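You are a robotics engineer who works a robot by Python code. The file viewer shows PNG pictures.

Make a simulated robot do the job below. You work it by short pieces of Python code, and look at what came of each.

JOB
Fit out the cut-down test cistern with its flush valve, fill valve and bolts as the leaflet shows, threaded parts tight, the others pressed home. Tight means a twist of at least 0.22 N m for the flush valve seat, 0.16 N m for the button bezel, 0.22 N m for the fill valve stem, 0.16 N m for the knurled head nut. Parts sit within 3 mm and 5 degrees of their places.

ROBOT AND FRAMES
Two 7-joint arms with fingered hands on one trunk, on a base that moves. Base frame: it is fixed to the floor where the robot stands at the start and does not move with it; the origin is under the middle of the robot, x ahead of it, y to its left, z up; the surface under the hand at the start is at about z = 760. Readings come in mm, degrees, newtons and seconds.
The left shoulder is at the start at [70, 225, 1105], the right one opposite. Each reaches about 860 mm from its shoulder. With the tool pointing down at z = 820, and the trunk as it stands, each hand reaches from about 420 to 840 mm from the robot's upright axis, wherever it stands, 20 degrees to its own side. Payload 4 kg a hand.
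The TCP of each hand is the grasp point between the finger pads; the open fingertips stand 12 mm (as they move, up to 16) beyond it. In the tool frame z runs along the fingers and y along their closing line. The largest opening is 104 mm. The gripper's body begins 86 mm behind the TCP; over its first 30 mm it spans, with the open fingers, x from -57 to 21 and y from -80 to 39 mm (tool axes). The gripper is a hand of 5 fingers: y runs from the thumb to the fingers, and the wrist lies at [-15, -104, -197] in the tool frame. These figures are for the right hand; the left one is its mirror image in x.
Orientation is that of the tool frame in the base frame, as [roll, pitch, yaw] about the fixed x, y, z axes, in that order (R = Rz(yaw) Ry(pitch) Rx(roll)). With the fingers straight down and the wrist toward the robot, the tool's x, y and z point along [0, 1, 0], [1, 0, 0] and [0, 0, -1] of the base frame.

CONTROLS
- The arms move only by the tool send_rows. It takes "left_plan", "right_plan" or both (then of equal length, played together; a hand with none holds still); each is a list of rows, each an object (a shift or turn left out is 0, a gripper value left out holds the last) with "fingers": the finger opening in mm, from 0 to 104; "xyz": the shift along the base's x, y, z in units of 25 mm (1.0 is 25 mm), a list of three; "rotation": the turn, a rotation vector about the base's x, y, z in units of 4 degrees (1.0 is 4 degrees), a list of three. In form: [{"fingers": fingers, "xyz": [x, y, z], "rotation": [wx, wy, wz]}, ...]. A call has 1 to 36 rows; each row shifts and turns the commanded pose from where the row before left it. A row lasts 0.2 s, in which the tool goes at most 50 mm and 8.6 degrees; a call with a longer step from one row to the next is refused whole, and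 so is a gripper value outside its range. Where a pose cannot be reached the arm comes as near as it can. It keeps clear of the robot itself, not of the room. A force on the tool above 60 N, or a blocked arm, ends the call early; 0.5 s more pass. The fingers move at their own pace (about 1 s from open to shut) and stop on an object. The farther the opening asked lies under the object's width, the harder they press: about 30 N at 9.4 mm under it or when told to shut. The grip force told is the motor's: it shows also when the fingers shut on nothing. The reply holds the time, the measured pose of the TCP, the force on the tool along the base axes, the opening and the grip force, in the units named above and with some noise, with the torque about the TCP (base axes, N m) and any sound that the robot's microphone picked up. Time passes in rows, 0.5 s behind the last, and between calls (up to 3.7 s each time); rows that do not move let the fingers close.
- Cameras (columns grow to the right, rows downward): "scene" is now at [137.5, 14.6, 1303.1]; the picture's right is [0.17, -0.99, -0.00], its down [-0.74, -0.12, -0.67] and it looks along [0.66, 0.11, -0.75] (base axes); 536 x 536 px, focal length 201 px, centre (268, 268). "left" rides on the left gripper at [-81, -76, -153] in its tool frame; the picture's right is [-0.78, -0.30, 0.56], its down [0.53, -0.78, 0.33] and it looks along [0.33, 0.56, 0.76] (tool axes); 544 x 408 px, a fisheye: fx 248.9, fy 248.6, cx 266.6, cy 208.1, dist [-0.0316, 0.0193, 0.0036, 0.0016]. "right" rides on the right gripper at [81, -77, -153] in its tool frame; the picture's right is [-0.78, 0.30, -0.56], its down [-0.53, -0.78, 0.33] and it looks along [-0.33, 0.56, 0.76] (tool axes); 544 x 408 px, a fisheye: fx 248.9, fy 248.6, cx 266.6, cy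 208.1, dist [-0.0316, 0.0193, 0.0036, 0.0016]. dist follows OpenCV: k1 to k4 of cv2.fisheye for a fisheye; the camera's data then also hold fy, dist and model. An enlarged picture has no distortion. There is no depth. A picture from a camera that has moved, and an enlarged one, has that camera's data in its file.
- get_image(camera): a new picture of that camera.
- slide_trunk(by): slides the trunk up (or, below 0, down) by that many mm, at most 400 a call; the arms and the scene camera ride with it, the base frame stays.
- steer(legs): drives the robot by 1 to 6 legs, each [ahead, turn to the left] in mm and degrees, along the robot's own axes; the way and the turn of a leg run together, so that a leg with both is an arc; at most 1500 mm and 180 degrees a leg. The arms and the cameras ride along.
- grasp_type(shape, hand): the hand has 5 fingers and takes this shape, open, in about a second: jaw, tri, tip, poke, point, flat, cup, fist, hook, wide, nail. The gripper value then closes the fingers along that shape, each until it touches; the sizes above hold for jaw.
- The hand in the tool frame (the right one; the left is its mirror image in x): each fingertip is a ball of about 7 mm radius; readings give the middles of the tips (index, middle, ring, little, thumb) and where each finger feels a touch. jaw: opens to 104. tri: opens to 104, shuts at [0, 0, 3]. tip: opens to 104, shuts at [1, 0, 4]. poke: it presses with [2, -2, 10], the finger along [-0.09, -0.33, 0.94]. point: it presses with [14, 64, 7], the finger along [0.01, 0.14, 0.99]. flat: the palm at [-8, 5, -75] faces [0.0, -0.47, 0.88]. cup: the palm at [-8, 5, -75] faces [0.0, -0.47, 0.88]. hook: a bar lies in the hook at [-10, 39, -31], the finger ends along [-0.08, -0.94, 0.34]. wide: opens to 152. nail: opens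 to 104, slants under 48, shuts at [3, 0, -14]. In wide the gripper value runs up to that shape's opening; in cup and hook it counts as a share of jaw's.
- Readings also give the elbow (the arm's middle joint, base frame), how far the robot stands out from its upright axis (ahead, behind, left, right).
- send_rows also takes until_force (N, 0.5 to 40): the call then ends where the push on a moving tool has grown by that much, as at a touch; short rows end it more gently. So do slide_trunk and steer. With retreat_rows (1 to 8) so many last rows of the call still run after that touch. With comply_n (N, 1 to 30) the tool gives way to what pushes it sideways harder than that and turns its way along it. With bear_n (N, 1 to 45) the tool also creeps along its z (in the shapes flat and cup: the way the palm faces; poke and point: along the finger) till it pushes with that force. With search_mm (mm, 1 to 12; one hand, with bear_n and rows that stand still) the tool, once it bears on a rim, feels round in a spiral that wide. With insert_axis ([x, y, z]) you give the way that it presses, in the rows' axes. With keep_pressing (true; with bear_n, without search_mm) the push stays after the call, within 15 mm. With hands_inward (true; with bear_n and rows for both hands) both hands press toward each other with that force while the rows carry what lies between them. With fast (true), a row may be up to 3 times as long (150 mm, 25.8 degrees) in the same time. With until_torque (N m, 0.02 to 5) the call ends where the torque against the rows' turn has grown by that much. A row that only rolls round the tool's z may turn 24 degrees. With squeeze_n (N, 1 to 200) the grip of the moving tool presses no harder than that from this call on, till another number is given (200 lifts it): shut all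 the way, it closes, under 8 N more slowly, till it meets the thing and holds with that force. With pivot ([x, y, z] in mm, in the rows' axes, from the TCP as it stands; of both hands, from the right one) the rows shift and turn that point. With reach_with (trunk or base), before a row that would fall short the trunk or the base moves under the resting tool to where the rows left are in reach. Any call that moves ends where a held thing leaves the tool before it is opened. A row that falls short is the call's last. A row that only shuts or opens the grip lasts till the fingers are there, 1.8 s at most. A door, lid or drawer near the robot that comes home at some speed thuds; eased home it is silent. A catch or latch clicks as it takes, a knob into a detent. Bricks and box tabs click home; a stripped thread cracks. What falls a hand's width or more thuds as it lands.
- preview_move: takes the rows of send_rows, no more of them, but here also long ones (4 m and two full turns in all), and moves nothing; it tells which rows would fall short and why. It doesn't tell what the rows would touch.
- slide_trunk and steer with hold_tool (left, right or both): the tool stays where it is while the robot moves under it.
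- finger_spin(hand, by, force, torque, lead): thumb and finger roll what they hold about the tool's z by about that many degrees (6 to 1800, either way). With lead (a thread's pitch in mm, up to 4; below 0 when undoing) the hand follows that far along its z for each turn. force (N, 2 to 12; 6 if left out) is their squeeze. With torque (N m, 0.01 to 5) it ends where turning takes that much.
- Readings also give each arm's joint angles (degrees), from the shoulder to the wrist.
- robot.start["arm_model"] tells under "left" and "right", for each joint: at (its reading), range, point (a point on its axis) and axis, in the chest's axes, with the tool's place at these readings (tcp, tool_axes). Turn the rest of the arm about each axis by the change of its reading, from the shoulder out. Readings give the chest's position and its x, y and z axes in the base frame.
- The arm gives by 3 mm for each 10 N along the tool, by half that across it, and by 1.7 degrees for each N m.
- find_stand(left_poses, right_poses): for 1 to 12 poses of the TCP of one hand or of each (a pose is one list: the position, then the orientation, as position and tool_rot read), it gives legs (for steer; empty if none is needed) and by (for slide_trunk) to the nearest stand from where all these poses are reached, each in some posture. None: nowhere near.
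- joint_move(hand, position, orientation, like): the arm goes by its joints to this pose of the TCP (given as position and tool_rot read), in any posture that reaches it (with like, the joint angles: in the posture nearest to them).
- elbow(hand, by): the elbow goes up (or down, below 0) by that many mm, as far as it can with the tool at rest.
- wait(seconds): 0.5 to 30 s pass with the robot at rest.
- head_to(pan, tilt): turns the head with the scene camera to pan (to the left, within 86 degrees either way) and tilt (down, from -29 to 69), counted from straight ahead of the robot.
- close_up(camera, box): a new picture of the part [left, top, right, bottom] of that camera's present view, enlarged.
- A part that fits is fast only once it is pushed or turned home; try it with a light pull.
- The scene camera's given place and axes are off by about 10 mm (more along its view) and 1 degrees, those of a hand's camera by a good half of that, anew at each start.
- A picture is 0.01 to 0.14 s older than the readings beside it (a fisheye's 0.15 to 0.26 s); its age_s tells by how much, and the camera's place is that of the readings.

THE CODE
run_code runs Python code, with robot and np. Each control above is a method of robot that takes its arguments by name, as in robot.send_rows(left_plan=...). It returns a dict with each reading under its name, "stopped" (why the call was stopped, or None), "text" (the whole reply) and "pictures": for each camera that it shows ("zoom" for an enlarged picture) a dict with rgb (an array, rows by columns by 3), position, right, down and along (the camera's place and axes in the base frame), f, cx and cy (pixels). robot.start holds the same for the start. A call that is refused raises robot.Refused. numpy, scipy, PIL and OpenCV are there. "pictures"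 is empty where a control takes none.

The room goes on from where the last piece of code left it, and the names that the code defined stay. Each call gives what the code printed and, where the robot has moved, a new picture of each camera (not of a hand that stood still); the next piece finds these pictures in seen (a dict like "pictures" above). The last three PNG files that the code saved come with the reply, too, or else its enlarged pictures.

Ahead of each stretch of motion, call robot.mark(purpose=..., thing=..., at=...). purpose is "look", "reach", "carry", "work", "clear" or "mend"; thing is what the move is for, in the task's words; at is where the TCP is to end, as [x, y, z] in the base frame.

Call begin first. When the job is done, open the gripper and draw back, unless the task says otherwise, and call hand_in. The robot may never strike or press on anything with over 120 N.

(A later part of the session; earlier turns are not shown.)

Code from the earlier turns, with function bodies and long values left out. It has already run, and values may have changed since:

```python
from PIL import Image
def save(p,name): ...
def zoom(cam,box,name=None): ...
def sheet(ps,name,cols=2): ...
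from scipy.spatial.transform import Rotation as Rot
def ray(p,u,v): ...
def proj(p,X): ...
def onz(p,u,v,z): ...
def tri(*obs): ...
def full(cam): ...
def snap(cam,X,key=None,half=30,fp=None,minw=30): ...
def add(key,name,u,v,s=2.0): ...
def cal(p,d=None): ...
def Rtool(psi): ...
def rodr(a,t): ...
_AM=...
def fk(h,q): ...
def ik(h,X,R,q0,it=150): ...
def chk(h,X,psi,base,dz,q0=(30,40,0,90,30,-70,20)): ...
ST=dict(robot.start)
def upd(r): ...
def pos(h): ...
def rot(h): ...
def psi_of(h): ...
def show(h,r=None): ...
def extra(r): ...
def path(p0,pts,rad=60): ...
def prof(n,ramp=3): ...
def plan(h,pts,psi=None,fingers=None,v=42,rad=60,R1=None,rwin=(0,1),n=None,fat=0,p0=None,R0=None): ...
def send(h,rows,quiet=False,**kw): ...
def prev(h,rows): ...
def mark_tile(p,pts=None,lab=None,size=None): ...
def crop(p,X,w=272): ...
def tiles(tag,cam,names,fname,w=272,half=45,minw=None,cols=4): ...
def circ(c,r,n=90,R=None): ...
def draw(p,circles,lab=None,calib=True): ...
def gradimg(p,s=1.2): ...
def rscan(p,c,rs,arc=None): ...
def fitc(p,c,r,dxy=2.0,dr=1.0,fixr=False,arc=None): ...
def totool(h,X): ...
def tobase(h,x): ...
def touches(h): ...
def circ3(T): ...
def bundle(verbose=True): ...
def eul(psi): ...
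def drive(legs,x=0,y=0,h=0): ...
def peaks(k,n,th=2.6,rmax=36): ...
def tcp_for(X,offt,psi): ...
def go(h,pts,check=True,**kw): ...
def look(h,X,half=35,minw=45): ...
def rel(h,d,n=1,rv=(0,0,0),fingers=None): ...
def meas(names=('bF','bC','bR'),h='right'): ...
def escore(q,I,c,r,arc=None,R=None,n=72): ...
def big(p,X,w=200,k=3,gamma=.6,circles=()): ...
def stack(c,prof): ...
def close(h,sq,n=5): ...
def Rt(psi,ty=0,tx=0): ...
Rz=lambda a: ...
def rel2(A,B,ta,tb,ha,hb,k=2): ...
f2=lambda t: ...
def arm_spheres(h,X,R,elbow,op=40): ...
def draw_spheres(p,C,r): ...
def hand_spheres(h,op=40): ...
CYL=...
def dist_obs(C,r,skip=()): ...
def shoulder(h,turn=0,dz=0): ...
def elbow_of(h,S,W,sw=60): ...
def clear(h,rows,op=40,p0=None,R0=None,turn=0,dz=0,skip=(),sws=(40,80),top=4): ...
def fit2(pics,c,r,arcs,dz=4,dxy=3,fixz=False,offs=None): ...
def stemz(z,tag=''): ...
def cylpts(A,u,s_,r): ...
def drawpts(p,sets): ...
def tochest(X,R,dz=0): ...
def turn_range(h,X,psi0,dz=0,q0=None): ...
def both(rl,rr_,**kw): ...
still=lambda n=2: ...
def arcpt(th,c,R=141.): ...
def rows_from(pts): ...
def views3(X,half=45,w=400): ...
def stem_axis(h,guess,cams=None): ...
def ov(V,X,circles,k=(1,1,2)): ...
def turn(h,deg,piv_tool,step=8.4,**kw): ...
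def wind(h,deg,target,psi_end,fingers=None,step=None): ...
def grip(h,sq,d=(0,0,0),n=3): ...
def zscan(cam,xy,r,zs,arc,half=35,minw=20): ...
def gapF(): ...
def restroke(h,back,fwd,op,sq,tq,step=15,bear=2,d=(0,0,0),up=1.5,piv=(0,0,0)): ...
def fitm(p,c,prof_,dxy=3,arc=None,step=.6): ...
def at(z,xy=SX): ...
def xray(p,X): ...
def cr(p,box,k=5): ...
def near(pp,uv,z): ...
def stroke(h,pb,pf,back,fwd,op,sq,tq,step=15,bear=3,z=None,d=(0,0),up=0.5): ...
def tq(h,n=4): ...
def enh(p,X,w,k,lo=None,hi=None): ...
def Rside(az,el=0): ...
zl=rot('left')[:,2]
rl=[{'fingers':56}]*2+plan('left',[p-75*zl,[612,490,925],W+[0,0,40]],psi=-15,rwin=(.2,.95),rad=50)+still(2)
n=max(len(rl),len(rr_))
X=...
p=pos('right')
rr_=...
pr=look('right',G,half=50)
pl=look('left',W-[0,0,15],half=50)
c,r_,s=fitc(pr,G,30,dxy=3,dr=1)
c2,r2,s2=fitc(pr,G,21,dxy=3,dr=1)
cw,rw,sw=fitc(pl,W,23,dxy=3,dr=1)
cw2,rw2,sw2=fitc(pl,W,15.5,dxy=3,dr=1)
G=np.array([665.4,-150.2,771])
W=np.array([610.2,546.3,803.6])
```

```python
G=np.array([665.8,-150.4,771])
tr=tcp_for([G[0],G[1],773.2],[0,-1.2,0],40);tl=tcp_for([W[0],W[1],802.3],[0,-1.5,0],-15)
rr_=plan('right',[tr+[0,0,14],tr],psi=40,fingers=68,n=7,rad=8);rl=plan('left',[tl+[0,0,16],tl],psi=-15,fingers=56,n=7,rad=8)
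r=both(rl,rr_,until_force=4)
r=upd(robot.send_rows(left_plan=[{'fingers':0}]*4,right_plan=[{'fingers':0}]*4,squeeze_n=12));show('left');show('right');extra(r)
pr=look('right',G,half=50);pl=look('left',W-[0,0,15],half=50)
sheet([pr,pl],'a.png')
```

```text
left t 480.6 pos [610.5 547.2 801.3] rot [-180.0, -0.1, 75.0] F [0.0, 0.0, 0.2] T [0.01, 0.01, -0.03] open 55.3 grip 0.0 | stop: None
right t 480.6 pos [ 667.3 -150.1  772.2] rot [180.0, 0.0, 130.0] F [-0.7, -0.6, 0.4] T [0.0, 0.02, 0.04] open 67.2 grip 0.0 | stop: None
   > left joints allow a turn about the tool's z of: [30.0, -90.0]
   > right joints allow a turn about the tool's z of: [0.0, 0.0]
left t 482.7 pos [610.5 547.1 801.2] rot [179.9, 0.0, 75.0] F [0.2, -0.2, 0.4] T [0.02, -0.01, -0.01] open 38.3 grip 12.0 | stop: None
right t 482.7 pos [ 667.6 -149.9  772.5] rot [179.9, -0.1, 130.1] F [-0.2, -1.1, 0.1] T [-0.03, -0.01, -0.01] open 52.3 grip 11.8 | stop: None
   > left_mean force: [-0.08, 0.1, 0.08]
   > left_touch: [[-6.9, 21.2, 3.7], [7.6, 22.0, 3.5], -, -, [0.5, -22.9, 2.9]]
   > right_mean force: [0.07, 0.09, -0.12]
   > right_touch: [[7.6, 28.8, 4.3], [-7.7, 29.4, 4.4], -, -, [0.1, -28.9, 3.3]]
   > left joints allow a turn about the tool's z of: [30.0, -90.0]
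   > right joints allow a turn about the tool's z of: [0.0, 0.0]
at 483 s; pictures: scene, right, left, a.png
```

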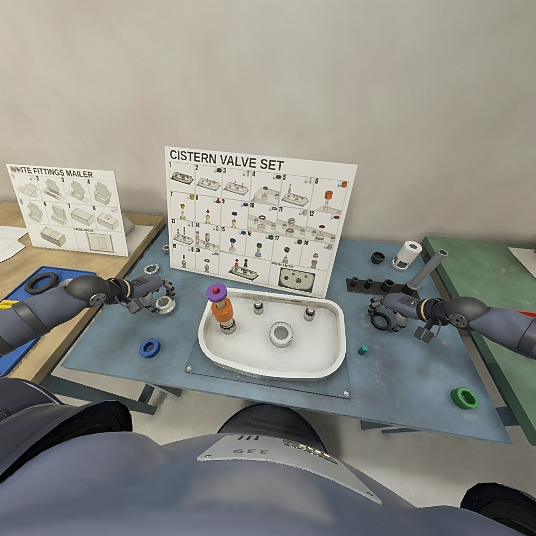

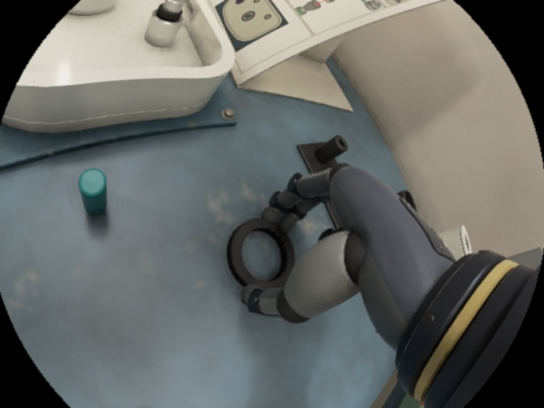

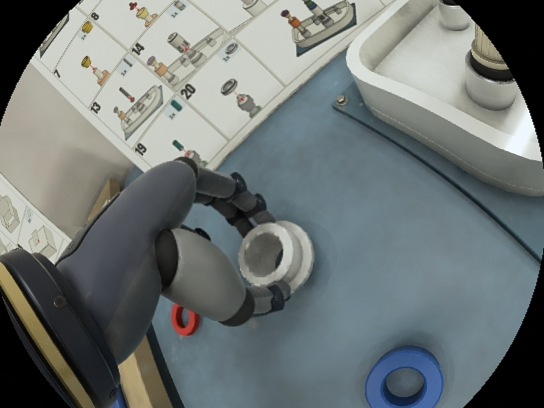

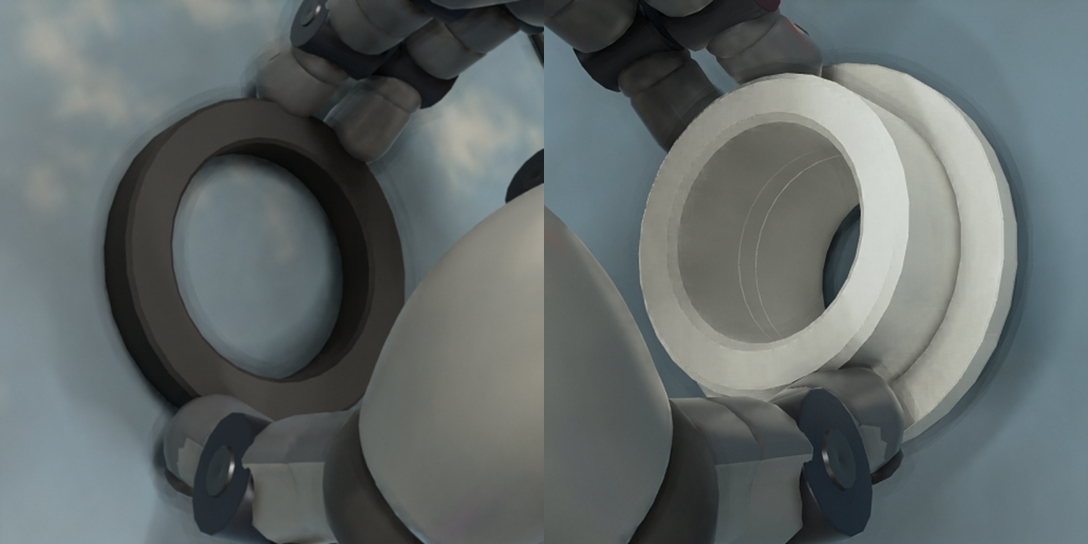

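```python
cg,rg,sg=fitc(pr,[666.5,-150.4,770.5],21,dxy=3,dr=1);offg=totool('right',cg);print(cg,rg,sg,offg)
cs,rs,ss=fitc(pl,W,16,dxy=3,dr=1);offs=totool('left',cs);print(cs,rs,ss,offs)
BC=np.array([562.6,159.7,808.6])
t1=tcp_for([BC[0],BC[1],831],[offg[0],offg[1],0],40);p=pos('right')
rows=plan('right',[p+[0,0,95],[575,60,872],t1+[0,0,35],t1],psi=40,rad=55)+still(2)
clear('right',rows,op=52)
t=robot.preview_move(right_plan=rows)['text'];print(t[:300])
if t.startswith('every'):
    robot.mark(purpose='carry',thing='flush valve gasket',at=[float(t1[0]),float(t1[1]),820.])
    r=send('right',rows)
    pr=look('right',BC+[0,0,10],half=52);psn=look('scene',BC+[0,0,10],half=50,minw=30)
    cg=tobase('right',offg)
    sheet([draw(pr,[(cg,21),(BC,20.75),(BC,33)]),draw(psn,[(cg,21),(BC,20.75),(BC,33)])],'a.png')
```

```text
[ 666.15 -150.43  770.5 ] 21.067389698387423 4.3835479254147796 [ 0.53 -1.45  2.  ]
[611.1  544.84 803.6 ] 16.116898602182914 6.501258447730707 [-2.03  1.17 -2.4 ]
clearance (mm,row,sphere): [('boltR', (34, 8, 26)), ('boltL', (53, 14, 24)), ('teal', (67, 5, 22)), ('sl3', (69, 0, 17))] reach 271..415
every row is in reach
right fingertips at the last pose, as now bent (base frame): [[582.0, 188.0, 828.0], [593.0, 175.0, 828.0], [573.0, 136.0, 896.0], [582.0, 128.0, 902.0], [537.0, 138.0, 829.0]]
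right t 486.1 pos [561.1 162.6 832.4] rot [179.9, -0.1, 130.1] F [0.2, -0.2, -0.7] T [-0.03, 0.03, -0.04] open 52.2 grip 11.7 | stop: None
   > left_mean force: [-0.1, 0.18, 0.84]
   > left_touch: [[-7.4, 22.3, 3.6], [6.7, 20.2, 4.1], -, -, [-0.1, -23.3, 2.4]]
   > right_mean force: [0.2, 0.51, -0.04]
   > right_touch: [[6.9, 29.1, 3.2], [-8.0, 29.4, 4.2], -, -, [-0.3, -28.6, 4.4]]
   > right joints allow a turn about the tool's z of: [50.0, -230.0]
at 486 s; pictures: scene, right, a.png
```

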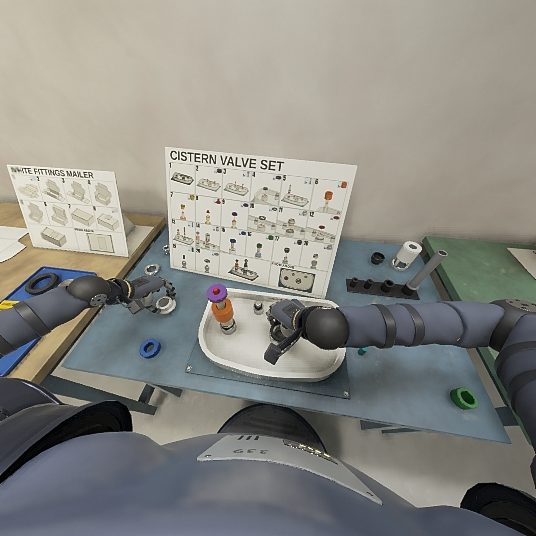

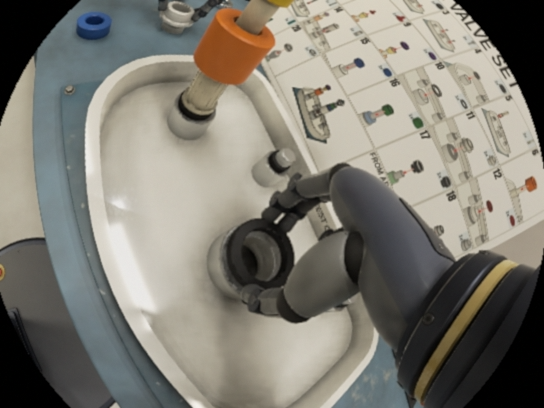

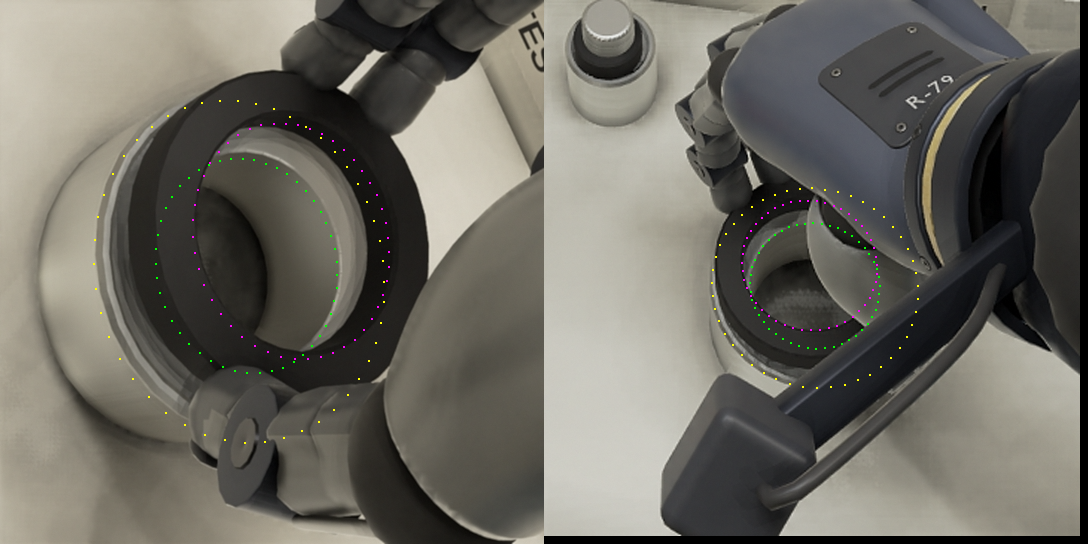

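```python
ims=[]
for pp in (pr,psn):
    g1,s1=fitm(pp,cg,[(0,21),(-1,29.9)],dxy=3.5)
    b1,s2=fitm(pp,BC,[(-0.5,20.75,(-40,110)),(0,33,(120,230)),(0,30.8,(120,230))],dxy=3)
    print(pp['cam'],g1.round(1),round(s1,1),b1.round(1),round(s2,1),'move',(b1-g1).round(1))
    ims.append(draw(pp,[(g1,21),(g1-[0,0,1],29.9),(b1,20.75),(b1,33),(b1,30.8)]))
sheet(ims,'a.png')
```

```text
right [561.9 163.3 830.4] 3.4 [563.8 161.2 808.6] 5.3 move [  1.9  -2.2 -21.8]
scene [560.  162.  830.4] 3.5 [562.5 160.1 808.6] 4.5 move [  2.5  -1.9 -21.8]
at 486 s; pictures: a.png
```

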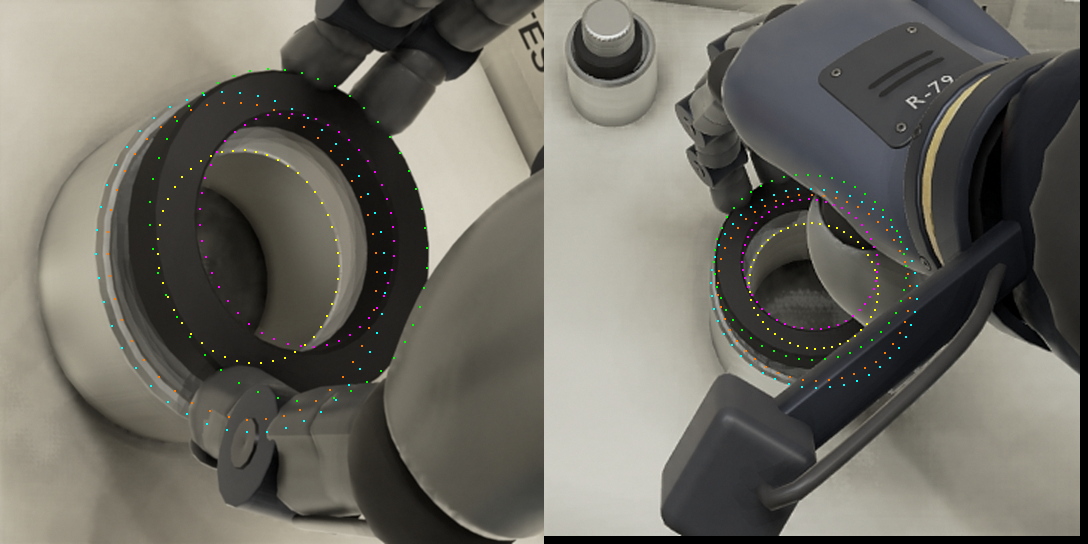

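```python
r=send('right',rel('right',[1.9,-2.0,-5],1)+rel('right',[0,0,-13],5),until_force=3)
r=send('right',still(4),bear_n=5)
pr=look('right',BC+[0,0,5],half=48);psn=look('scene',BC+[0,0,5],half=48,minw=30)
sheet([pr,psn],'a.png')
```

```text
right t 487.7 pos [565.3 159.6 821.4] rot [180.0, 0.1, 129.9] F [-0.6, -1.1, 1.3] T [0.0, 0.0, -0.01] open 52.3 grip 12.6 | stop: stopped in row 5 (right hand): the force on the tool changed by as much as was asked; the commanded pose now lies on the row's line, as far along as the tool got
   > left_touch: [[-6.6, 21.8, 4.0], [7.8, 20.6, 4.3], -, -, [-0.7, -22.9, 3.4]]
   > right_touch: [[6.6, 29.9, 3.7], [-7.9, 29.8, 3.1], -, -, [0.3, -28.7, 4.2]]
   > right joints allow a turn about the tool's z of: [50.0, -230.0]
   > stopped in row 5 (right hand): the force on the tool changed by as much as was asked; the commanded pose now lies on the row's line, as far along as the tool got
right t 488.6 pos [564.9 159.6 821. ] rot [179.6, 0.1, 130.1] F [-0.1, 1.3, 4.7] T [0.01, -0.02, 0.0] open 52.3 grip 11.8 | stop: None
   > left_mean force: [-0.09, -0.1, 0.3]
   > left_touch: [[-7.0, 21.7, 3.7], [5.3, 22.0, 4.2], -, -, [0.1, -24.0, 2.7]]
   > right_mean force: [0.52, 0.24, 3.72]
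   > right_touch: [[6.9, 29.2, 3.9], [-7.9, 30.1, 5.9], -, -, [-0.3, -29.2, 2.6]]
   > right joints allow a turn about the tool's z of: [50.0, -230.0]
at 489 s; pictures: scene, right, a.png
```

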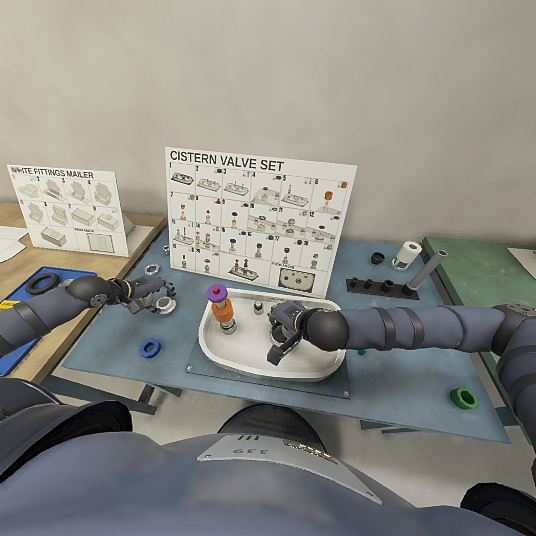

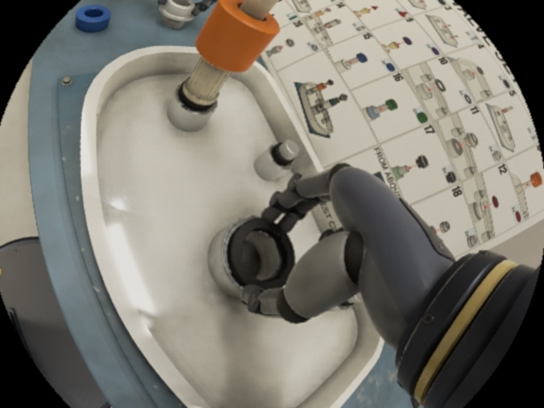

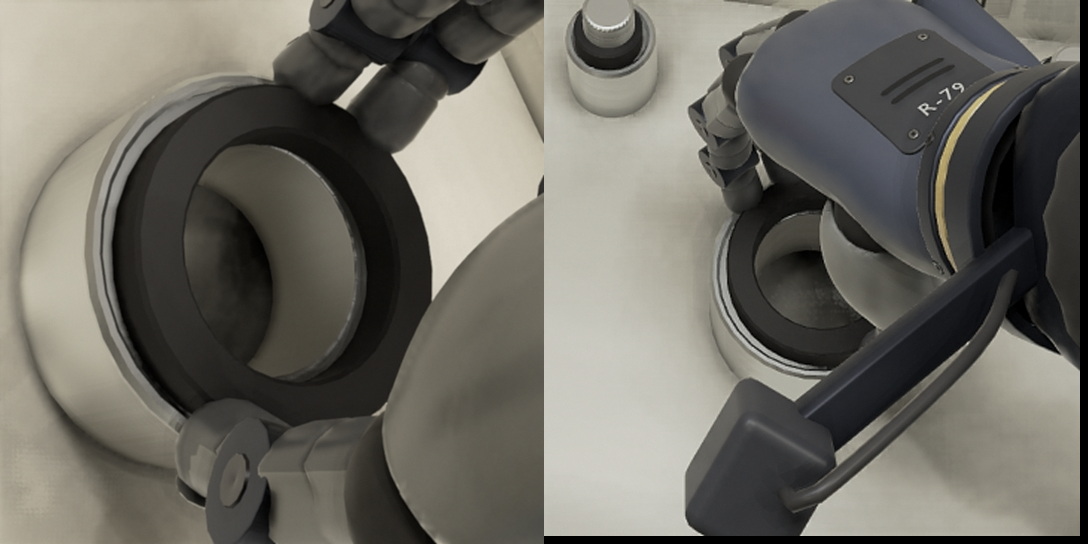

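```python
pz=look('right',BC+[-28,3,0],half=16,minw=40);pz2=look('right',BC+[18,0,2],half=16,minw=40)
g1,s1=fitm(pr,tobase('right',offg),[(0,21),(-1,29.9)],dxy=3.5)
b1,s2=fitm(pr,BC,[(-0.5,20.75,(-40,110)),(0,33,(120,230)),(0,30.8,(120,230))],dxy=3);print(g1,b1)
g2,s1=fitm(psn,tobase('right',offg),[(0,21),(-1,29.9)],dxy=3.5)
b2,s2=fitm(psn,BC,[(-0.5,20.75,(-40,110)),(0,33,(120,230)),(0,30.8,(120,230))],dxy=3);print(g2,b2)
gam=lambda p,g=.55: Image.fromarray((255*(np.asarray(p['rgb'])/255.)**g).astype('uint8'))
sheet([gam(pz),gam(pz2),big(pr,BC+[0,0,5],w=540,k=1,circles=[(g1,21),(g1-[0,0,1],29.9),(b1,20.75),(b1,33),(b1,30.8)]),big(psn,BC+[0,0,5],w=270,k=2,circles=[(g2,21),(g2-[0,0,1],29.9),(b2,20.75),(b2,33),(b2,30.8)])],'a.png')
```

```text
[563.89 158.45 818.99] [565.74 159.4  808.6 ]
[559.69 158.1  818.99] [564.56 158.78 808.6 ]
at 489 s; pictures: a.png
```

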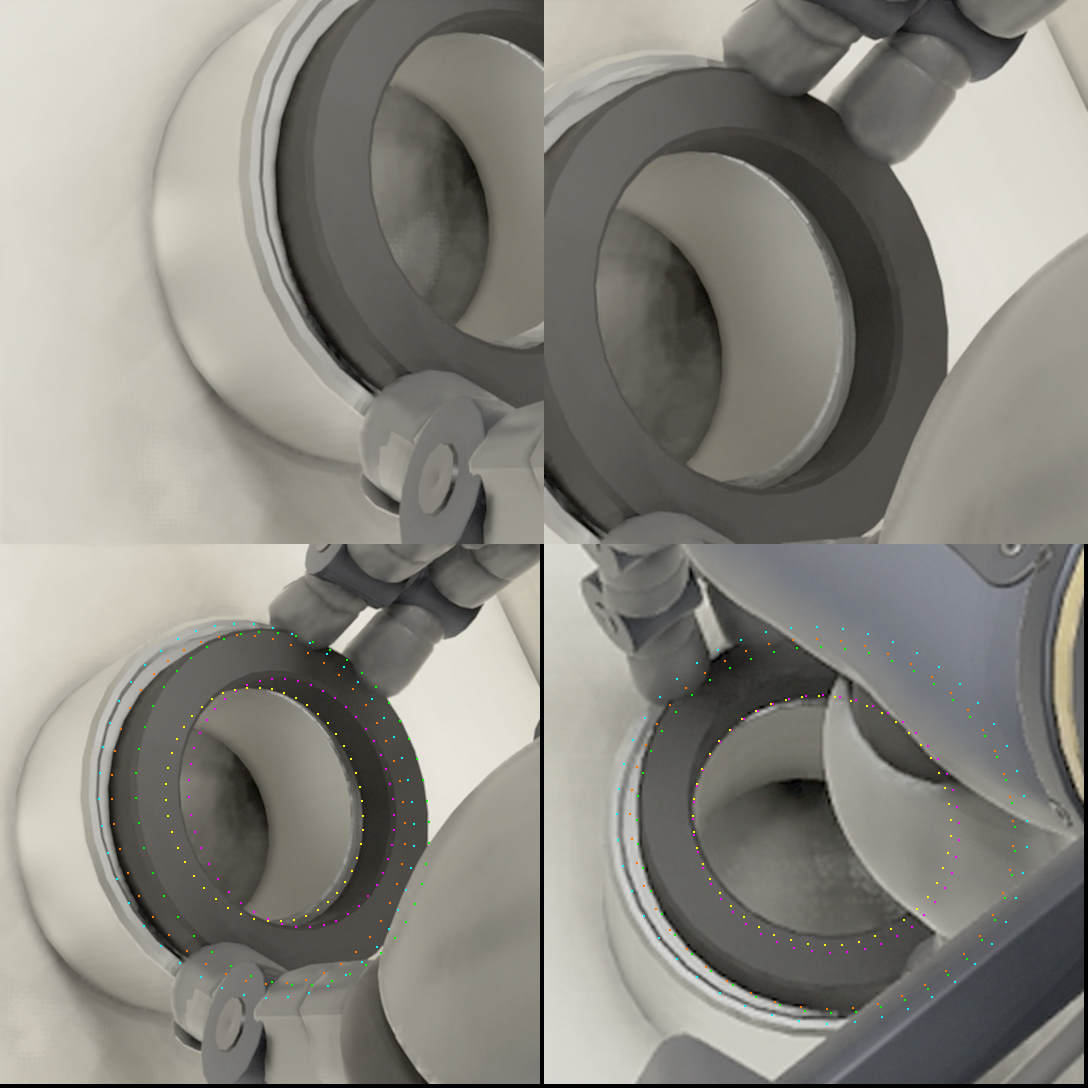

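```python
offs=np.array([-0.8,0.0,-2.4])
p=pos('right');WR=np.array([600,-45,905.])
rr_=rel('right',[0,0,1.5],1,fingers=66)+[{'fingers':66}]
rr_+=plan('right',[p+[0,0,62],WR],psi=140,rad=40,p0=p+[0,0,1.5],fingers=58,fat=.5,rwin=(.2,1))
p=pos('left');t1=tcp_for([BC[0],BC[1],872],[offs[0],offs[1],0],35)
rl=plan('left',[p+[10,-5,95],[700,400,925],[690,260,925],t1+[8,4,40],t1],psi=35,rad=55,rwin=(.45,.95))+still(2)
print(len(rl),len(rr_));n=len(rl)
print(robot.preview_move(left_plan=rl,right_plan=rr_+still(n-len(rr_)))['text'][:500])
clear('left',rl,op=40,sws=(20,50,80));clear('right',rr_,op=66)
def mutual(rl,rr_,opl=40,opr=60,sw=60):
    n=max(len(rl),len(rr_));best=(1e9,)
    St={h:[pos(h).copy(),rot(h).copy()] for h in('left','right')}
    for i in range(n):
        Cs={}
        for h,rows,op in(('left',rl,opl),('right',rr_,opr)):
            if i<len(rows):
                St[h][0]=St[h][0]+np.array(rows[i].get('xyz',[0,0,0]))*25;St[h][1]=Rot.from_rotvec(np.array(rows[i].get('rotation',[0,0,0]))*4.,degrees=True).as_matrix()@St[h][1]
            X,R=St[h];S=shoulder(h,0,0);Wr=X+R@np.array([-15 if h=='right' else 15,-104,-197.])
            Cs[h]=arm_spheres(h,X,R,elbow_of(h,S,Wr,sw),op)
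        D=np.linalg.norm(Cs['left'][0][:,None]-Cs['right'][0][None],axis=2)-Cs['left'][1][:,None]-Cs['right'][1][None]
        if D.min()<best[0]: best=(round(float(D.min())),i,np.unravel_index(D.argmin(),D.shape))
    print('hand to hand',best)
mutual(rl,rr_)
```

```text
18 22
Traceback (most recent call last):
  File "code180", line 8, in <module>
    print(robot.preview_move(left_plan=rl,right_plan=rr_+still(n-len(rr_)))['text'][:500])
          ~~~~~~~~~~~~~~~~~~^^^^^^^^^^^^^^^^^^^^^^^^^^^^^^^^^^^^^^^^^^^^^^^
Refused: give rows for one hand, or as many for the one as for the other
at 489 s; pictures: none, as the robot has not moved
```

```python
rl=still(4)+rl;n=len(rl)
print(robot.preview_move(left_plan=rl,right_plan=rr_+still(n-len(rr_)))['text'][:500])
clear('left',rl,op=40,sws=(20,50,80));clear('right',rr_,op=66)
def mutual(rl,rr_,opl=40,opr=60,sw=60):
    n=max(len(rl),len(rr_));best=(1e9,)
    St={h:[pos(h).copy(),rot(h).copy()] for h in('left','right')}
    for i in range(n):
        Cs={}
        for h,rows,op in(('left',rl,opl),('right',rr_,opr)):
            if i<len(rows):
                St[h][0]=St[h][0]+np.array(rows[i].get('xyz',[0,0,0]))*25;St[h][1]=Rot.from_rotvec(np.array(rows[i].get('rotation',[0,0,0]))*4.,degrees=True).as_matrix()@St[h][1]
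            X,R=St[h];S=shoulder(h,0,0);Wr=X+R@np.array([-15 if h=='right' else 15,-104,-197.])
            Cs[h]=arm_spheres(h,X,R,elbow_of(h,S,Wr,sw),op)
        D=np.linalg.norm(Cs['left'][0][:,None]-Cs['right'][0][None],axis=2)-Cs['left'][1][:,None]-Cs['right'][1][None]
        if D.min()<best[0]: best=(round(float(D.min())),i,[int(x) for x in np.unravel_index(D.argmin(),D.shape)])
    print('hand to hand',best)
mutual(rl,rr_)
def trace(h,rows):
    X=pos(h).copy();o=[]
    for r_ in rows: X=X+np.array(r_.get('xyz',[0,0,0]))*25;o.append(X.round().astype(int).tolist())
    print(o)
trace('left',rl);trace('right',rr_)
```

```text
left hand would fall short: row 15, 16, 17, 18, 19, 20 (row 15: joint 1, 2 at its end (1 is at the shoulder); short by 24.0 mm and 4.0 degrees; the last pose is in reach with the trunk moved by -50.0 mm; with reach_with the robot looks for a place from which the rows are in reach)
left fingertips at the last pose, as now bent (base frame): [[589.0, 167.0, 868.0], [579.0, 181.0, 868.0], [545.0, 178.0, 938.0], [537.0, 187.0, 943.0], [539.0, 143.0, 869.0]]
right fingertips at the last pose, as now 
clearance (mm,row,sphere): [('head', (-14, 17, 36)), ('white', (-8, 0, 22)), ('pin', (3, 17, 36)), ('stem', (6, 18, 36))] reach 321..365
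clearance (mm,row,sphere): [('boltL', (44, 0, 24)), ('boltR', (61, 0, 17)), ('float', (91, 4, 25)), ('head', (93, 4, 25))] reach 290..431
hand to hand (51, 18, [0, 11])
[[611, 547, 801], [611, 547, 801], [611, 547, 801], [611, 547, 801], [612, 546, 811], [614, 545, 834], [620, 539, 871], [636, 514, 899], [656, 479, 909], [676, 443, 916], [691, 404, 922], [697, 363, 925], [694, 321, 925], [687, 280, 924], [666, 244, 922], [635, 216, 919], [603, 191, 915], [576, 170, 900], [565, 162, 881], [562, 160, 872], [562, 160, 872], [562, 160, 872]]
[[565, 160, 822], [565, 160, 822], [565, 160, 826], [565, 160, 834], [565, 159, 848], [565, 157, 862], [567, 149, 874], [569, 138, 883], [571, 124, 887], [574, 109, 888], [576, 95, 890], [578, 80, 892], [581, 66, 893], [583, 52, 895], [586, 37, 896], [588, 23, 898], [591, 8, 899], [593, -6, 901], [596, -20, 902], [598, -33, 904], [599, -42, 905], [600, -45, 905]]
at 489 s; pictures: scene
```

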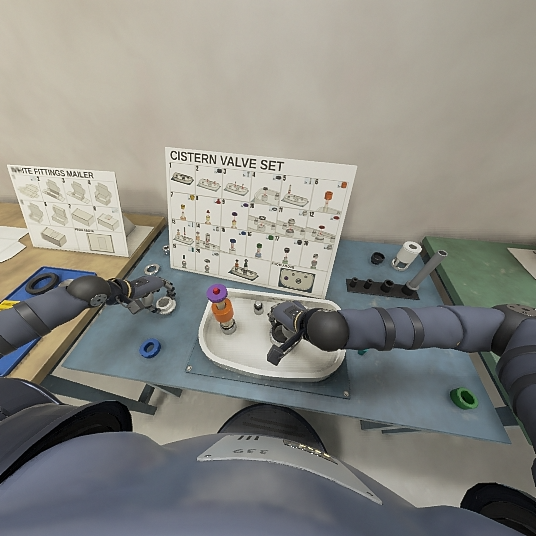

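```python
print(ST['left_joint angles'],ST['left_elbow'],ST['chest position'])
def selfmotion(h,X,R,q0,dz=0,n=40,stepdeg=6):
    A=np.array(ST['chest axes']);cp=np.array(ST['chest position'])+[0,0,dz]
    Xc,Rc=tochest(X,R,dz);q,e,pts=ik(h,Xc,Rc,q0);rg=_AM[h][5];out=[]
    if e>1: print('no ik');return []
    for sg in (1,-1):
        qq=q.copy();prevn=None;lst=[]
        for k in range(n):
            p,R_,pts,ax=fk(h,qq);J=np.vstack([np.cross(ax,p-pts).T/200,ax.T]);nv=np.linalg.svd(J)[2][-1]
            if prevn is None: nv=nv*sg*np.sign(nv[2] if abs(nv[2])>.05 else nv[0])
            elif nv@prevn<0: nv=-nv
            prevn=nv;lst.append((qq.copy(),cp+A.T@pts[3]))
            q2,e,_=ik(h,Xc,Rc,np.clip(qq+nv*stepdeg*2,rg[:,0],rg[:,1]),it=12)
            if e>.5 or np.abs(q2-qq).max()<1: break
            qq=q2
        out=(lst[::-1]+out) if sg==1 else out+lst[1:]
    return out
for X,R,q0 in ((pos('left'),rot('left'),ST['left_joint angles']),(np.array([562.6,159.7,850]),Rtool(35),(49,35,-80,133,26,-78,52)),(np.array([562.6,159.7,850]),Rtool(-40),(49,35,-80,133,26,-78,52))):
    o=selfmotion('left',X,R,q0)
    for q,e in o[::3]: print(q.round(),e.round())
    print()
```

```text
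[-37.5, 72.3, 14.8, 117.7, 57.8, -39.8, 13.1] [231.4, 689.9, 1080.8] [197.3, 150.6, 1167.3]
[ 113.   14.  145.  118.  -56.  -59. -159.] [ 570.  463. 1277.]
[  99.   -2.  132.  118.  -49.  -78. -144.] [ 599.  371. 1203.]
[  81.  -14.  116.  118.  -38.  -93. -128.] [ 589.  309. 1110.]
[  63.  -19.   98.  118.  -25. -103. -111.] [ 550.  280. 1019.]
[  44.  -19.   80.  118.  -10. -109.  -93.] [493. 284. 940.]
[  27.  -13.   63.  118.    7. -109.  -73.] [423. 315. 880.]
[  11.   -2.   48.  118.   24. -104.  -53.] [346. 375. 846.]
[ -3.  13.  35. 118.  38. -93. -34.] [273. 461. 848.]
[-15.  32.  25. 118.  50. -76. -17.] [221. 559. 897.]
[-26.  53.  18. 118.  56. -57.  -2.] [208. 644. 986.]
[-40.  74.  16. 118.  57. -38.  15.] [ 235.  694. 1089.]
[-63.  84.  31. 118.  54. -28.  27.] [ 263.  704. 1142.]

[  -5.  -21.  -44.  121.  -60. -108.   47.] [254. 243. 864.]

[ -9. -23. -21. 134.  -8. -99. -32.] [239. 240. 867.]
[  -1.   -5.  -28.  134.    2. -100.  -11.] [282. 334. 839.]
[ 11.  13. -40. 134.  14. -96.  12.] [350. 433. 852.]
[ 28.  27. -56. 134.  23. -89.  32.] [422. 505. 904.]
[ 48.  34. -76. 134.  28. -81.  50.] [486. 541. 980.]
[ 69.  35. -97. 134.  31. -72.  67.] [ 534.  546. 1065.]
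[  90.   30. -118.  134.   30.  -62.   85.] [ 568.  519. 1156.]
[ 107.   18. -134.  134.   26.  -52.  107.] [ 580.  461. 1245.]
[ 119.    4. -146.  134.   16.  -45.  132.] [ 567.  381. 1313.]
at 489 s; pictures: none, as the robot has not moved
```

```python
def simq(h,rows,q0=None,p0=None,R0=None,dz=0,it=20):
    A=np.array(ST['chest axes']);cp=np.array(ST['chest position'])+[0,0,dz]
    q=np.array(ST[h+'_joint angles'] if q0 is None else q0,float);X=pos(h).copy() if p0 is None else np.array(p0,float);R=rot(h).copy() if R0 is None else R0;o=[]
    for row in rows:
        X=X+np.array(row.get('xyz',[0,0,0]))*25;R=Rot.from_rotvec(np.array(row.get('rotation',[0,0,0]))*4.,degrees=True).as_matrix()@R
        Xc,Rc=tochest(X,R,dz);q,e,pts=ik(h,Xc,Rc,q,it=it);o.append((q.copy(),e,cp+A.T@pts[3],X.copy(),R.copy()))
    return o
for q,e,el,X,R in simq('left',rl,it=14)[3::2]: print(q.round(),round(e,1),el.round(),X.round())
p=pos('left')
for psiE,rw,xv,zv in ((35,(.45,.95),700,925),(0,(.45,.95),700,925),(-30,(0,1),700,925),(0,(.1,.6),740,925),(35,(.1,.7),740,925),(35,(.1,.7),740,1000),(10,(.1,.7),620,1060),(35,(.1,.7),620,1060)):
    t1=tcp_for([BC[0],BC[1],872],[offs[0],offs[1],0],psiE)
    r_=plan('left',[p+[10,-5,95],[xv,400,zv],[xv-10,260,zv],t1+[8,4,40],t1],psi=psiE,rad=55,rwin=rw)
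    print(psiE,rw,xv,zv,len(r_),robot.preview_move(left_plan=r_)['text'][:170].replace('\n',' '))
```

```text
[-38.  72.  15. 118.  58. -40.  13.] 0.0 [ 231.  691. 1079.] [611. 547. 801.]
[-41.  73.  23. 121.  61. -45.  13.] 0.0 [ 230.  692. 1086.] [614. 545. 834.]
[-36.  82.  26. 125.  65. -50.  22.] 0.0 [ 267.  702. 1125.] [636. 514. 899.]
[-43. 112.  23. 125.  58. -36.  56.] 0.0 [ 377.  676. 1250.] [676. 443. 916.]
[-55. 128.  37. 125.  51. -44.  81.] 0.0 [ 456.  626. 1277.] [697. 363. 925.]
[-63. 145.  49. 126.  53. -64. 109.] 0.0 [ 528.  545. 1285.] [687. 280. 924.]
[-66. 147.  62. 129.  61. -86. 133.] 129.7 [ 538.  536. 1275.] [635. 216. 919.]
[-66. 147.  66. 132.  72. -97. 162.] 265.5 [ 538.  535. 1277.] [576. 170. 900.]
[-66. 147.  64. 134.  70. -97. 170.] 312.9 [ 538.  535. 1276.] [562. 160. 872.]
[-66. 147.  64. 134.  70. -97. 170.] 312.9 [ 538.  535. 1276.] [562. 160. 872.]
35 (0.45, 0.95) 700 925 16 left hand would fall short: row 15, 16 (row 15: the arm would meet the other arm; short by 22.0 mm and 1.0 degrees; the last pose is in reach with the trunk moved by -50.
0 (0.45, 0.95) 700 925 16 every row is in reach left fingertips at the last pose, as now bent (base frame): [[589.0, 151.0, 868.0], [589.0, 168.0, 868.0], [559.0, 185.0, 938.0], [557.0, 197.0, 943
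-30 (0, 1) 700 925 16 every row is in reach left fingertips at the last pose, as now bent (base frame): [[581.0, 139.0, 868.0], [590.0, 154.0, 868.0], [573.0, 183.0, 938.0], [577.0, 195.0, 943
0 (0.1, 0.6) 740 925 18 every row is in reach left fingertips at the last pose, as now bent (base frame): [[589.0, 151.0, 868.0], [589.0, 168.0, 868.0], [559.0, 185.0, 938.0], [557.0, 197.0, 943
35 (0.1, 0.7) 740 925 18 left hand would fall short: row 17, 18 (row 17: the arm would meet the other arm; short by 24.0 mm and 0.0 degrees; the last pose is in reach with the trunk moved by -100
35 (0.1, 0.7) 740 1000 19 left hand would fall short: row 17, 18, 19 (row 17: the arm would meet the other arm; short by 3.0 mm and 0.0 degrees; the last pose is in reach with the trunk moved by -
10 (0.1, 0.7) 620 1060 19 every row is in reach left fingertips at the last pose, as now bent (base frame): [[590.0, 155.0, 868.0], [587.0, 172.0, 868.0], [555.0, 184.0, 938.0], [551.0, 195.0, 943
35 (0.1, 0.7) 620 1060 19 left hand would fall short: row 17, 18, 19 (row 17: the arm would meet the other arm; short by 5.0 mm and 0.0 degrees; the last pose is in reach with the trunk moved by -
at 489 s; pictures: scene
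```

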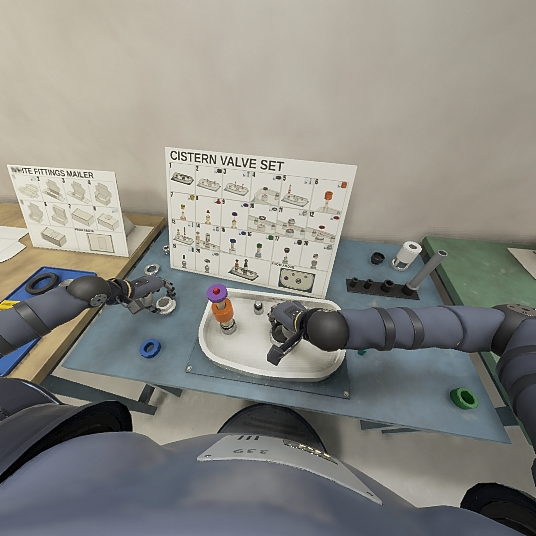

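```python
def qpose(h,q,dz=0):
    A=np.array(ST['chest axes']);cp=np.array(ST['chest position'])+[0,0,dz]
    p,R,pts,ax=fk(h,q);return cp+A.T@p,A.T@R,cp+A.T@pts[3]
def qclear(h,qs,op=40,skip=(),dz=0):
    best={}
    for i,q in enumerate(qs):
        X,R,el=qpose(h,q,dz);C,r=arm_spheres(h,X,R,el,op)
        for n,d in dist_obs(C,r,skip).items():
            j=int(d.argmin())
            if n not in best or d[j]<best[n][0]: best[n]=(round(float(d[j])),i,j)
    return sorted(best.items(),key=lambda t:t[1][0])[:4]
lift=plan('left',[pos('left')+[0,0,60]])
qL=simq('left',lift,it=14)[-1][0];print(qL.round())
for X,ps_ in (([700,420,935],10),([710,330,940],20),([690,250,935],30)):
    o=selfmotion('left',np.array(X,float),Rtool(ps_),(60,50,-85,120,40,-60,10))
    for q,e in o[::3]: print('  ',q.round(),e.round())
    q1=min(o,key=lambda t:abs(t[1][2]-1090)+(1000 if t[0][0]<20 else 0))[0]
    qs=[qL+(q1-qL)*u for u in np.linspace(0,1,11)]
    print(X,q1.round(),qclear('left',qs,skip=('white',)))
    print([ (qpose('left',q)[0].round().astype(int).tolist(),round(float(np.degrees(np.arccos(-qpose('left',q)[1][2,2]))))) for q in qs])
```

```text
[-44.  71.  32. 123.  65. -49.  11.]
   [  30.  -19.   22.  126.  -22. -108.  -24.] [441. 273. 903.]
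   [  24.   -0.   10.  126.   -5. -113.   -3.] [425. 375. 875.]
   [  23.   19.   -2.  126.   13. -111.   19.] [413. 480. 888.]
   [  26.   39.  -15.  126.   28. -104.   40.] [407. 575. 942.]
   [ 37.  55. -34. 126.  39. -93.  56.] [ 407.  638. 1021.]
   [ 56.  65. -58. 126.  45. -84.  66.] [ 411.  664. 1089.]
   [ 79.  68. -84. 126.  49. -76.  73.] [ 416.  670. 1141.]
   [ 101.   67. -110.  126.   51.  -69.   80.] [ 421.  668. 1189.]
   [ 122.   61. -136.  126.   53.  -60.   88.] [ 430.  653. 1248.]
[700, 420, 935] [ 56.  65. -58. 126.  45. -84.  66.] [('head', (73, 6, 0)), ('pin', (73, 6, 0)), ('float', (93, 8, 20)), ('stem', (95, 6, 0))]
code184:20: RuntimeWarning: invalid value encountered in arccos
  print([ (qpose('left',q)[0].round().astype(int).tolist(),round(float(np.degrees(np.arccos(-qpose('left',q)[1][2,2]))))) for q in qs])
Traceback (most recent call last):
  File "code184", line 20, in <module>
    print([ (qpose('left',q)[0].round().astype(int).tolist(),round(float(np.degrees(np.arccos(-qpose('left',q)[1][2,2]))))) for q in qs])
                                                             ~~~~~^^^^^^^^^^^^^^^^^^^^^^^^^^^^^^^^^^^^^^^^^^^^^^^^^^^^^^^^
ValueError: cannot convert float NaN to integer
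at 489 s; pictures: none, as the robot has not moved
```

```python
for X,ps_ in (([700,420,935],-15),([700,420,935],10),([710,330,940],10),([690,250,935],20)):
    o=selfmotion('left',np.array(X,float),Rtool(ps_),(60,50,-85,120,40,-60,10))
    q1,e1=min(o,key=lambda t:abs(t[1][2]-1070)+(1000 if t[0][0]<20 or t[0][1]<10 else 0))
    qs=[qL+(q1-qL)*u for u in np.linspace(0,1,9)]
    print(X,ps_,q1.round(),e1.round(),qclear('left',qs,skip=('white',)))
    print([ (qpose('left',q)[0].round().astype(int).tolist(),round(float(np.degrees(np.arccos(min(1,-qpose('left',q)[1][2,2])))))) for q in qs])
    t1=tcp_for([BC[0],BC[1],872],[offs[0],offs[1],0],35)
    via=[[690,260,930]] if X[1]>300 else []
    r_=plan('left',via+[t1+[8,4,40],t1],psi=35,rad=55,p0=np.array(X,float),R0=Rtool(ps_))
    s=simq('left',r_,q0=q1,p0=X,R0=Rtool(ps_),it=14)
    print('  then',s[-1][0].round(),s[-1][2].round(),max(t[1] for t in s).round(1),qclear('left',[t[0] for t in s]))
```

```text
[700, 420, 935] -15 [ 39.  65. -37. 122.  57. -72.  32.] [ 382.  668. 1063.] [('head', (88, 5, 0)), ('pin', (89, 6, 0)), ('stem', (111, 5, 0)), ('float', (114, 7, 21))]
[([611, 547, 861], 0), ([620, 531, 863], 2), ([631, 513, 866], 3), ([643, 495, 873], 4), ([655, 476, 881], 5), ([667, 459, 891], 5), ([679, 443, 904], 4), ([690, 430, 919], 2), ([700, 420, 935], 0)]
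  then [  82.    7. -104.  123.   58. -115.  151.] [ 597.  391. 1117.] 36.2 [('pin', (42, 5, 33)), ('head', (43, 3, 19)), ('stem', (63, 3, 19)), ('float', (65, 3, 21))]
[700, 420, 935] 10 [ 49.  62. -50. 126.  44. -86.  63.] [ 409.  658. 1069.] [('head', (73, 5, 0)), ('pin', (74, 5, 0)), ('stem', (96, 5, 0)), ('float', (98, 6, 20))]
[([611, 547, 861], 0), ([616, 529, 858], 3), ([625, 508, 859], 6), ([635, 488, 863], 7), ([647, 468, 870], 8), ([660, 450, 881], 8), ([673, 436, 895], 6), ([687, 426, 913], 4), ([700, 420, 935], 0)]
  then [  82.    7. -104.  123.   58. -115.  151.] [ 597.  391. 1118.] 21.2 [('head', (47, 3, 19)), ('pin', (58, 5, 33)), ('stem', (67, 3, 19)), ('float', (67, 3, 21))]
[710, 330, 940] 10 [ 63.  48. -64. 123.  41. -95.  74.] [ 486.  605. 1069.] [('head', (47, 6, 19)), ('float', (50, 6, 20)), ('pin', (57, 4, 0)), ('stem', (62, 6, 19))]
[([611, 547, 861], 0), ([613, 524, 851], 5), ([621, 494, 845], 10), ([633, 459, 846], 13), ([648, 423, 853], 15), ([663, 389, 867], 15), ([678, 360, 886], 12), ([694, 340, 910], 7), ([710, 330, 940], 0)]
  then [  82.    7. -104.  123.   58. -115.  151.] [ 597.  391. 1117.] 14.1 [('head', (52, 3, 7)), ('pin', (61, 3, 7)), ('stem', (70, 5, 17)), ('float', (72, 5, 17))]
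[690, 250, 935] 20 [  69.   32.  -74.  121.   39. -110.   95.] [ 545.  530. 1069.] [('float', (12, 5, 20)), ('head', (13, 5, 20)), ('stemlow', (23, 5, 21)), ('stem', (28, 5, 20))]
[([611, 547, 861], 0), ([605, 521, 840], 9), ([608, 479, 826], 16), ([619, 427, 822], 22), ([632, 373, 830], 25), ([645, 324, 847], 25), ([658, 285, 870], 21), ([672, 260, 899], 12), ([690, 250, 935], 0)]
  then [  82.    7. -104.  123.   58. -115.  151.] [ 597.  391. 1117.] 9.3 [('head', (54, 3, 14)), ('pin', (69, 1, 33)), ('stem', (71, 3, 17)), ('float', (74, 6, 17))]
at 489 s; pictures: none, as the robot has not moved
```

```python
robot.mark(purpose='clear',thing='flush valve gasket',at=[600.,-45.,905.])
rl=still(len(rr_)-len(lift))+lift
r=both(rl,rr_)
psn=look('scene',BC+[0,0,5],half=48,minw=30)
g2,s1=fitm(psn,BC+[0,0,9],[(0,22),(0,29)],dxy=3)
print(g2,s1,zscan('scene',BC[:2],22,np.arange(810,824,.25),None)[0],zscan('scene',BC[:2],29,np.arange(810,824,.25),None)[0])
sheet([gam(psn,.7),big(psn,BC+[0,0,5],w=270,k=2,circles=[(g2,22),(g2,29),(BC,33)])],'a.png')
```

```text
left t 493.5 pos [608.4 544.7 860.6] rot [179.9, 0.0, 75.0] F [0.4, -0.5, -0.3] T [-0.02, 0.01, 0.0] open 38.6 grip 11.6 | stop: None
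right t 493.5 pos [598.5 -44.8 902. ] rot [-179.6, 0.0, -130.0] F [1.0, 0.1, 0.2] T [0.02, 0.02, 0.02] open 57.2 grip 0.1 | stop: None
   > left_touch: [[-6.9, 22.2, 4.1], [6.1, 22.4, 4.1], -, -, [0.1, -25.3, 2.4]]
   > left joints allow a turn about the tool's z of: [190.0, -90.0]
   > right joints allow a turn about the tool's z of: [220.0, -110.0]
[564.29 158.49 817.6 ] 5.304932585216672 [(820.5, 3.6), (821.0, 3.6)] [(820.8, 4.3)]
at 493 s; pictures: scene, right, left, a.png
```

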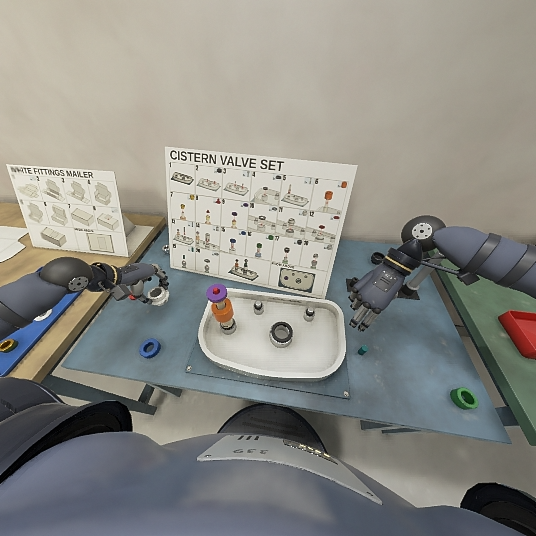

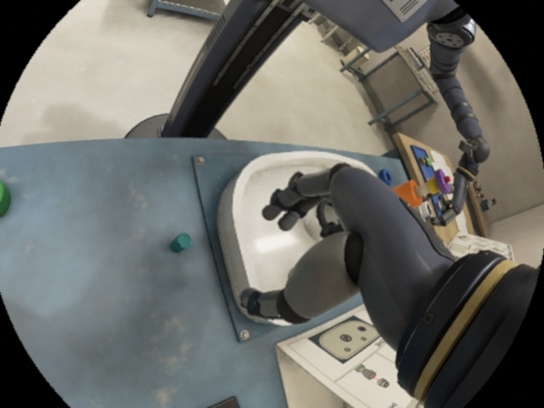

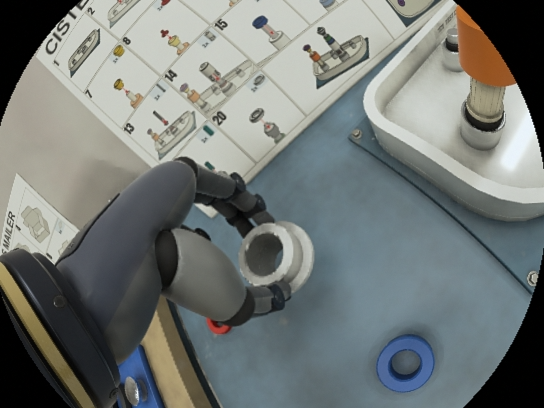

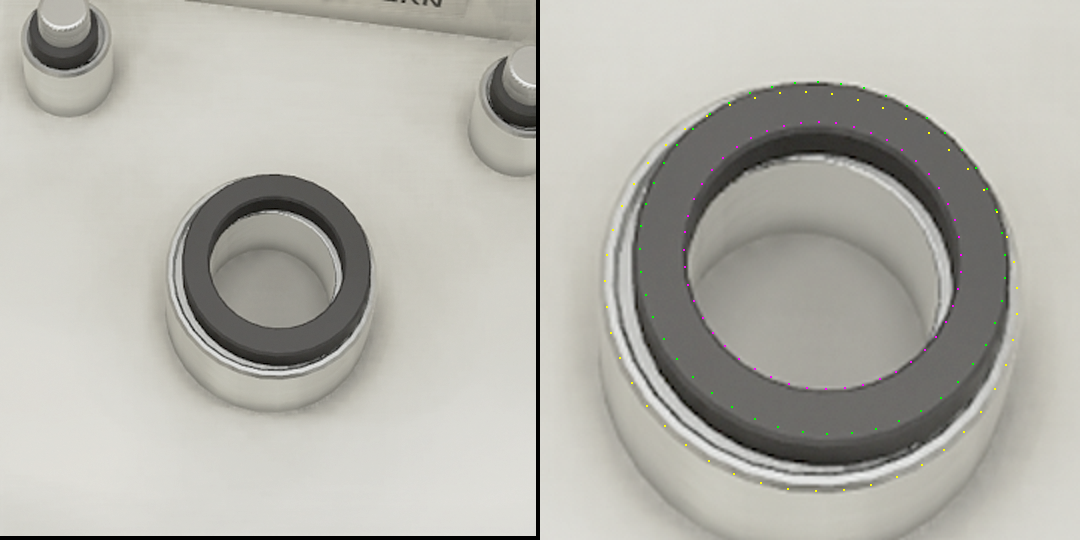

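```python
robot.mark(purpose='carry',thing='flush valve seat',at=[562.6,159.7,845.])
eul=lambda R:[float(x) for x in Rot.from_matrix(R).as_euler('xyz',degrees=True)]
r=upd(robot.joint_move(hand='left',position=[700.,420.,935.],orientation=eul(Rtool(-15)),like=[39,65,-37,122,57,-72,32]))
show('left');print(ST['left_joint angles'],ST['left_elbow'],touches('left'))
t1=tcp_for([BC[0],BC[1]-0.5,870],[offs[0],offs[1],0],5)
rl=plan('left',[[690,260,930],t1+[8,4,40],t1],psi=5,rad=55)+still(2)
s=simq('left',rl,it=14);cl=qclear('left',[t[0] for t in s]);print(s[-1][0].round(),s[-1][2].round(),cl)
t=robot.preview_move(left_plan=rl)['text'];print(t[:200]);mutual(rl,[])
clear('left',rl,op=40,sws=(50,80))
```

```text
left t 496.8 pos [699.2 420.5 935.6] rot [179.8, 0.0, 75.1] F [1.2, -0.1, -0.8] T [0.01, -0.01, -0.01] open 38.2 grip 11.5 | stop: None
[38.4, 65.1, -35.9, 122.1, 56.8, -72.4, 32.0] [380.2, 668.4, 1059.3] [[-7.1, 21.8, 4.3], [5.5, 22.2, 4.3], [0.4, -23.4, 2.7]]
[  61.   19.  -89.  132.   27. -115.  104.] [ 551.  457. 1012.] [('head', (19, 10, 35)), ('pin', (23, 10, 34)), ('stem', (42, 10, 35)), ('float', (65, 4, 21))]
every row is in reach
left fingertips at the last pose, as now bent (base frame): [[590.0, 153.0, 865.0], [589.0, 170.0, 865.0], [557.0, 184.0, 935.0], [554.0, 196.0, 940.0], [535.0, 156.0, 866.0]]
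hand to hand (107, 10, [0, 12])
clearance (mm,row,sphere): [('head', (17, 8, 34)), ('pin', (29, 8, 34)), ('stem', (36, 9, 35)), ('float', (46, 12, 35))] reach 288..343
at 497 s; pictures: scene, left
```

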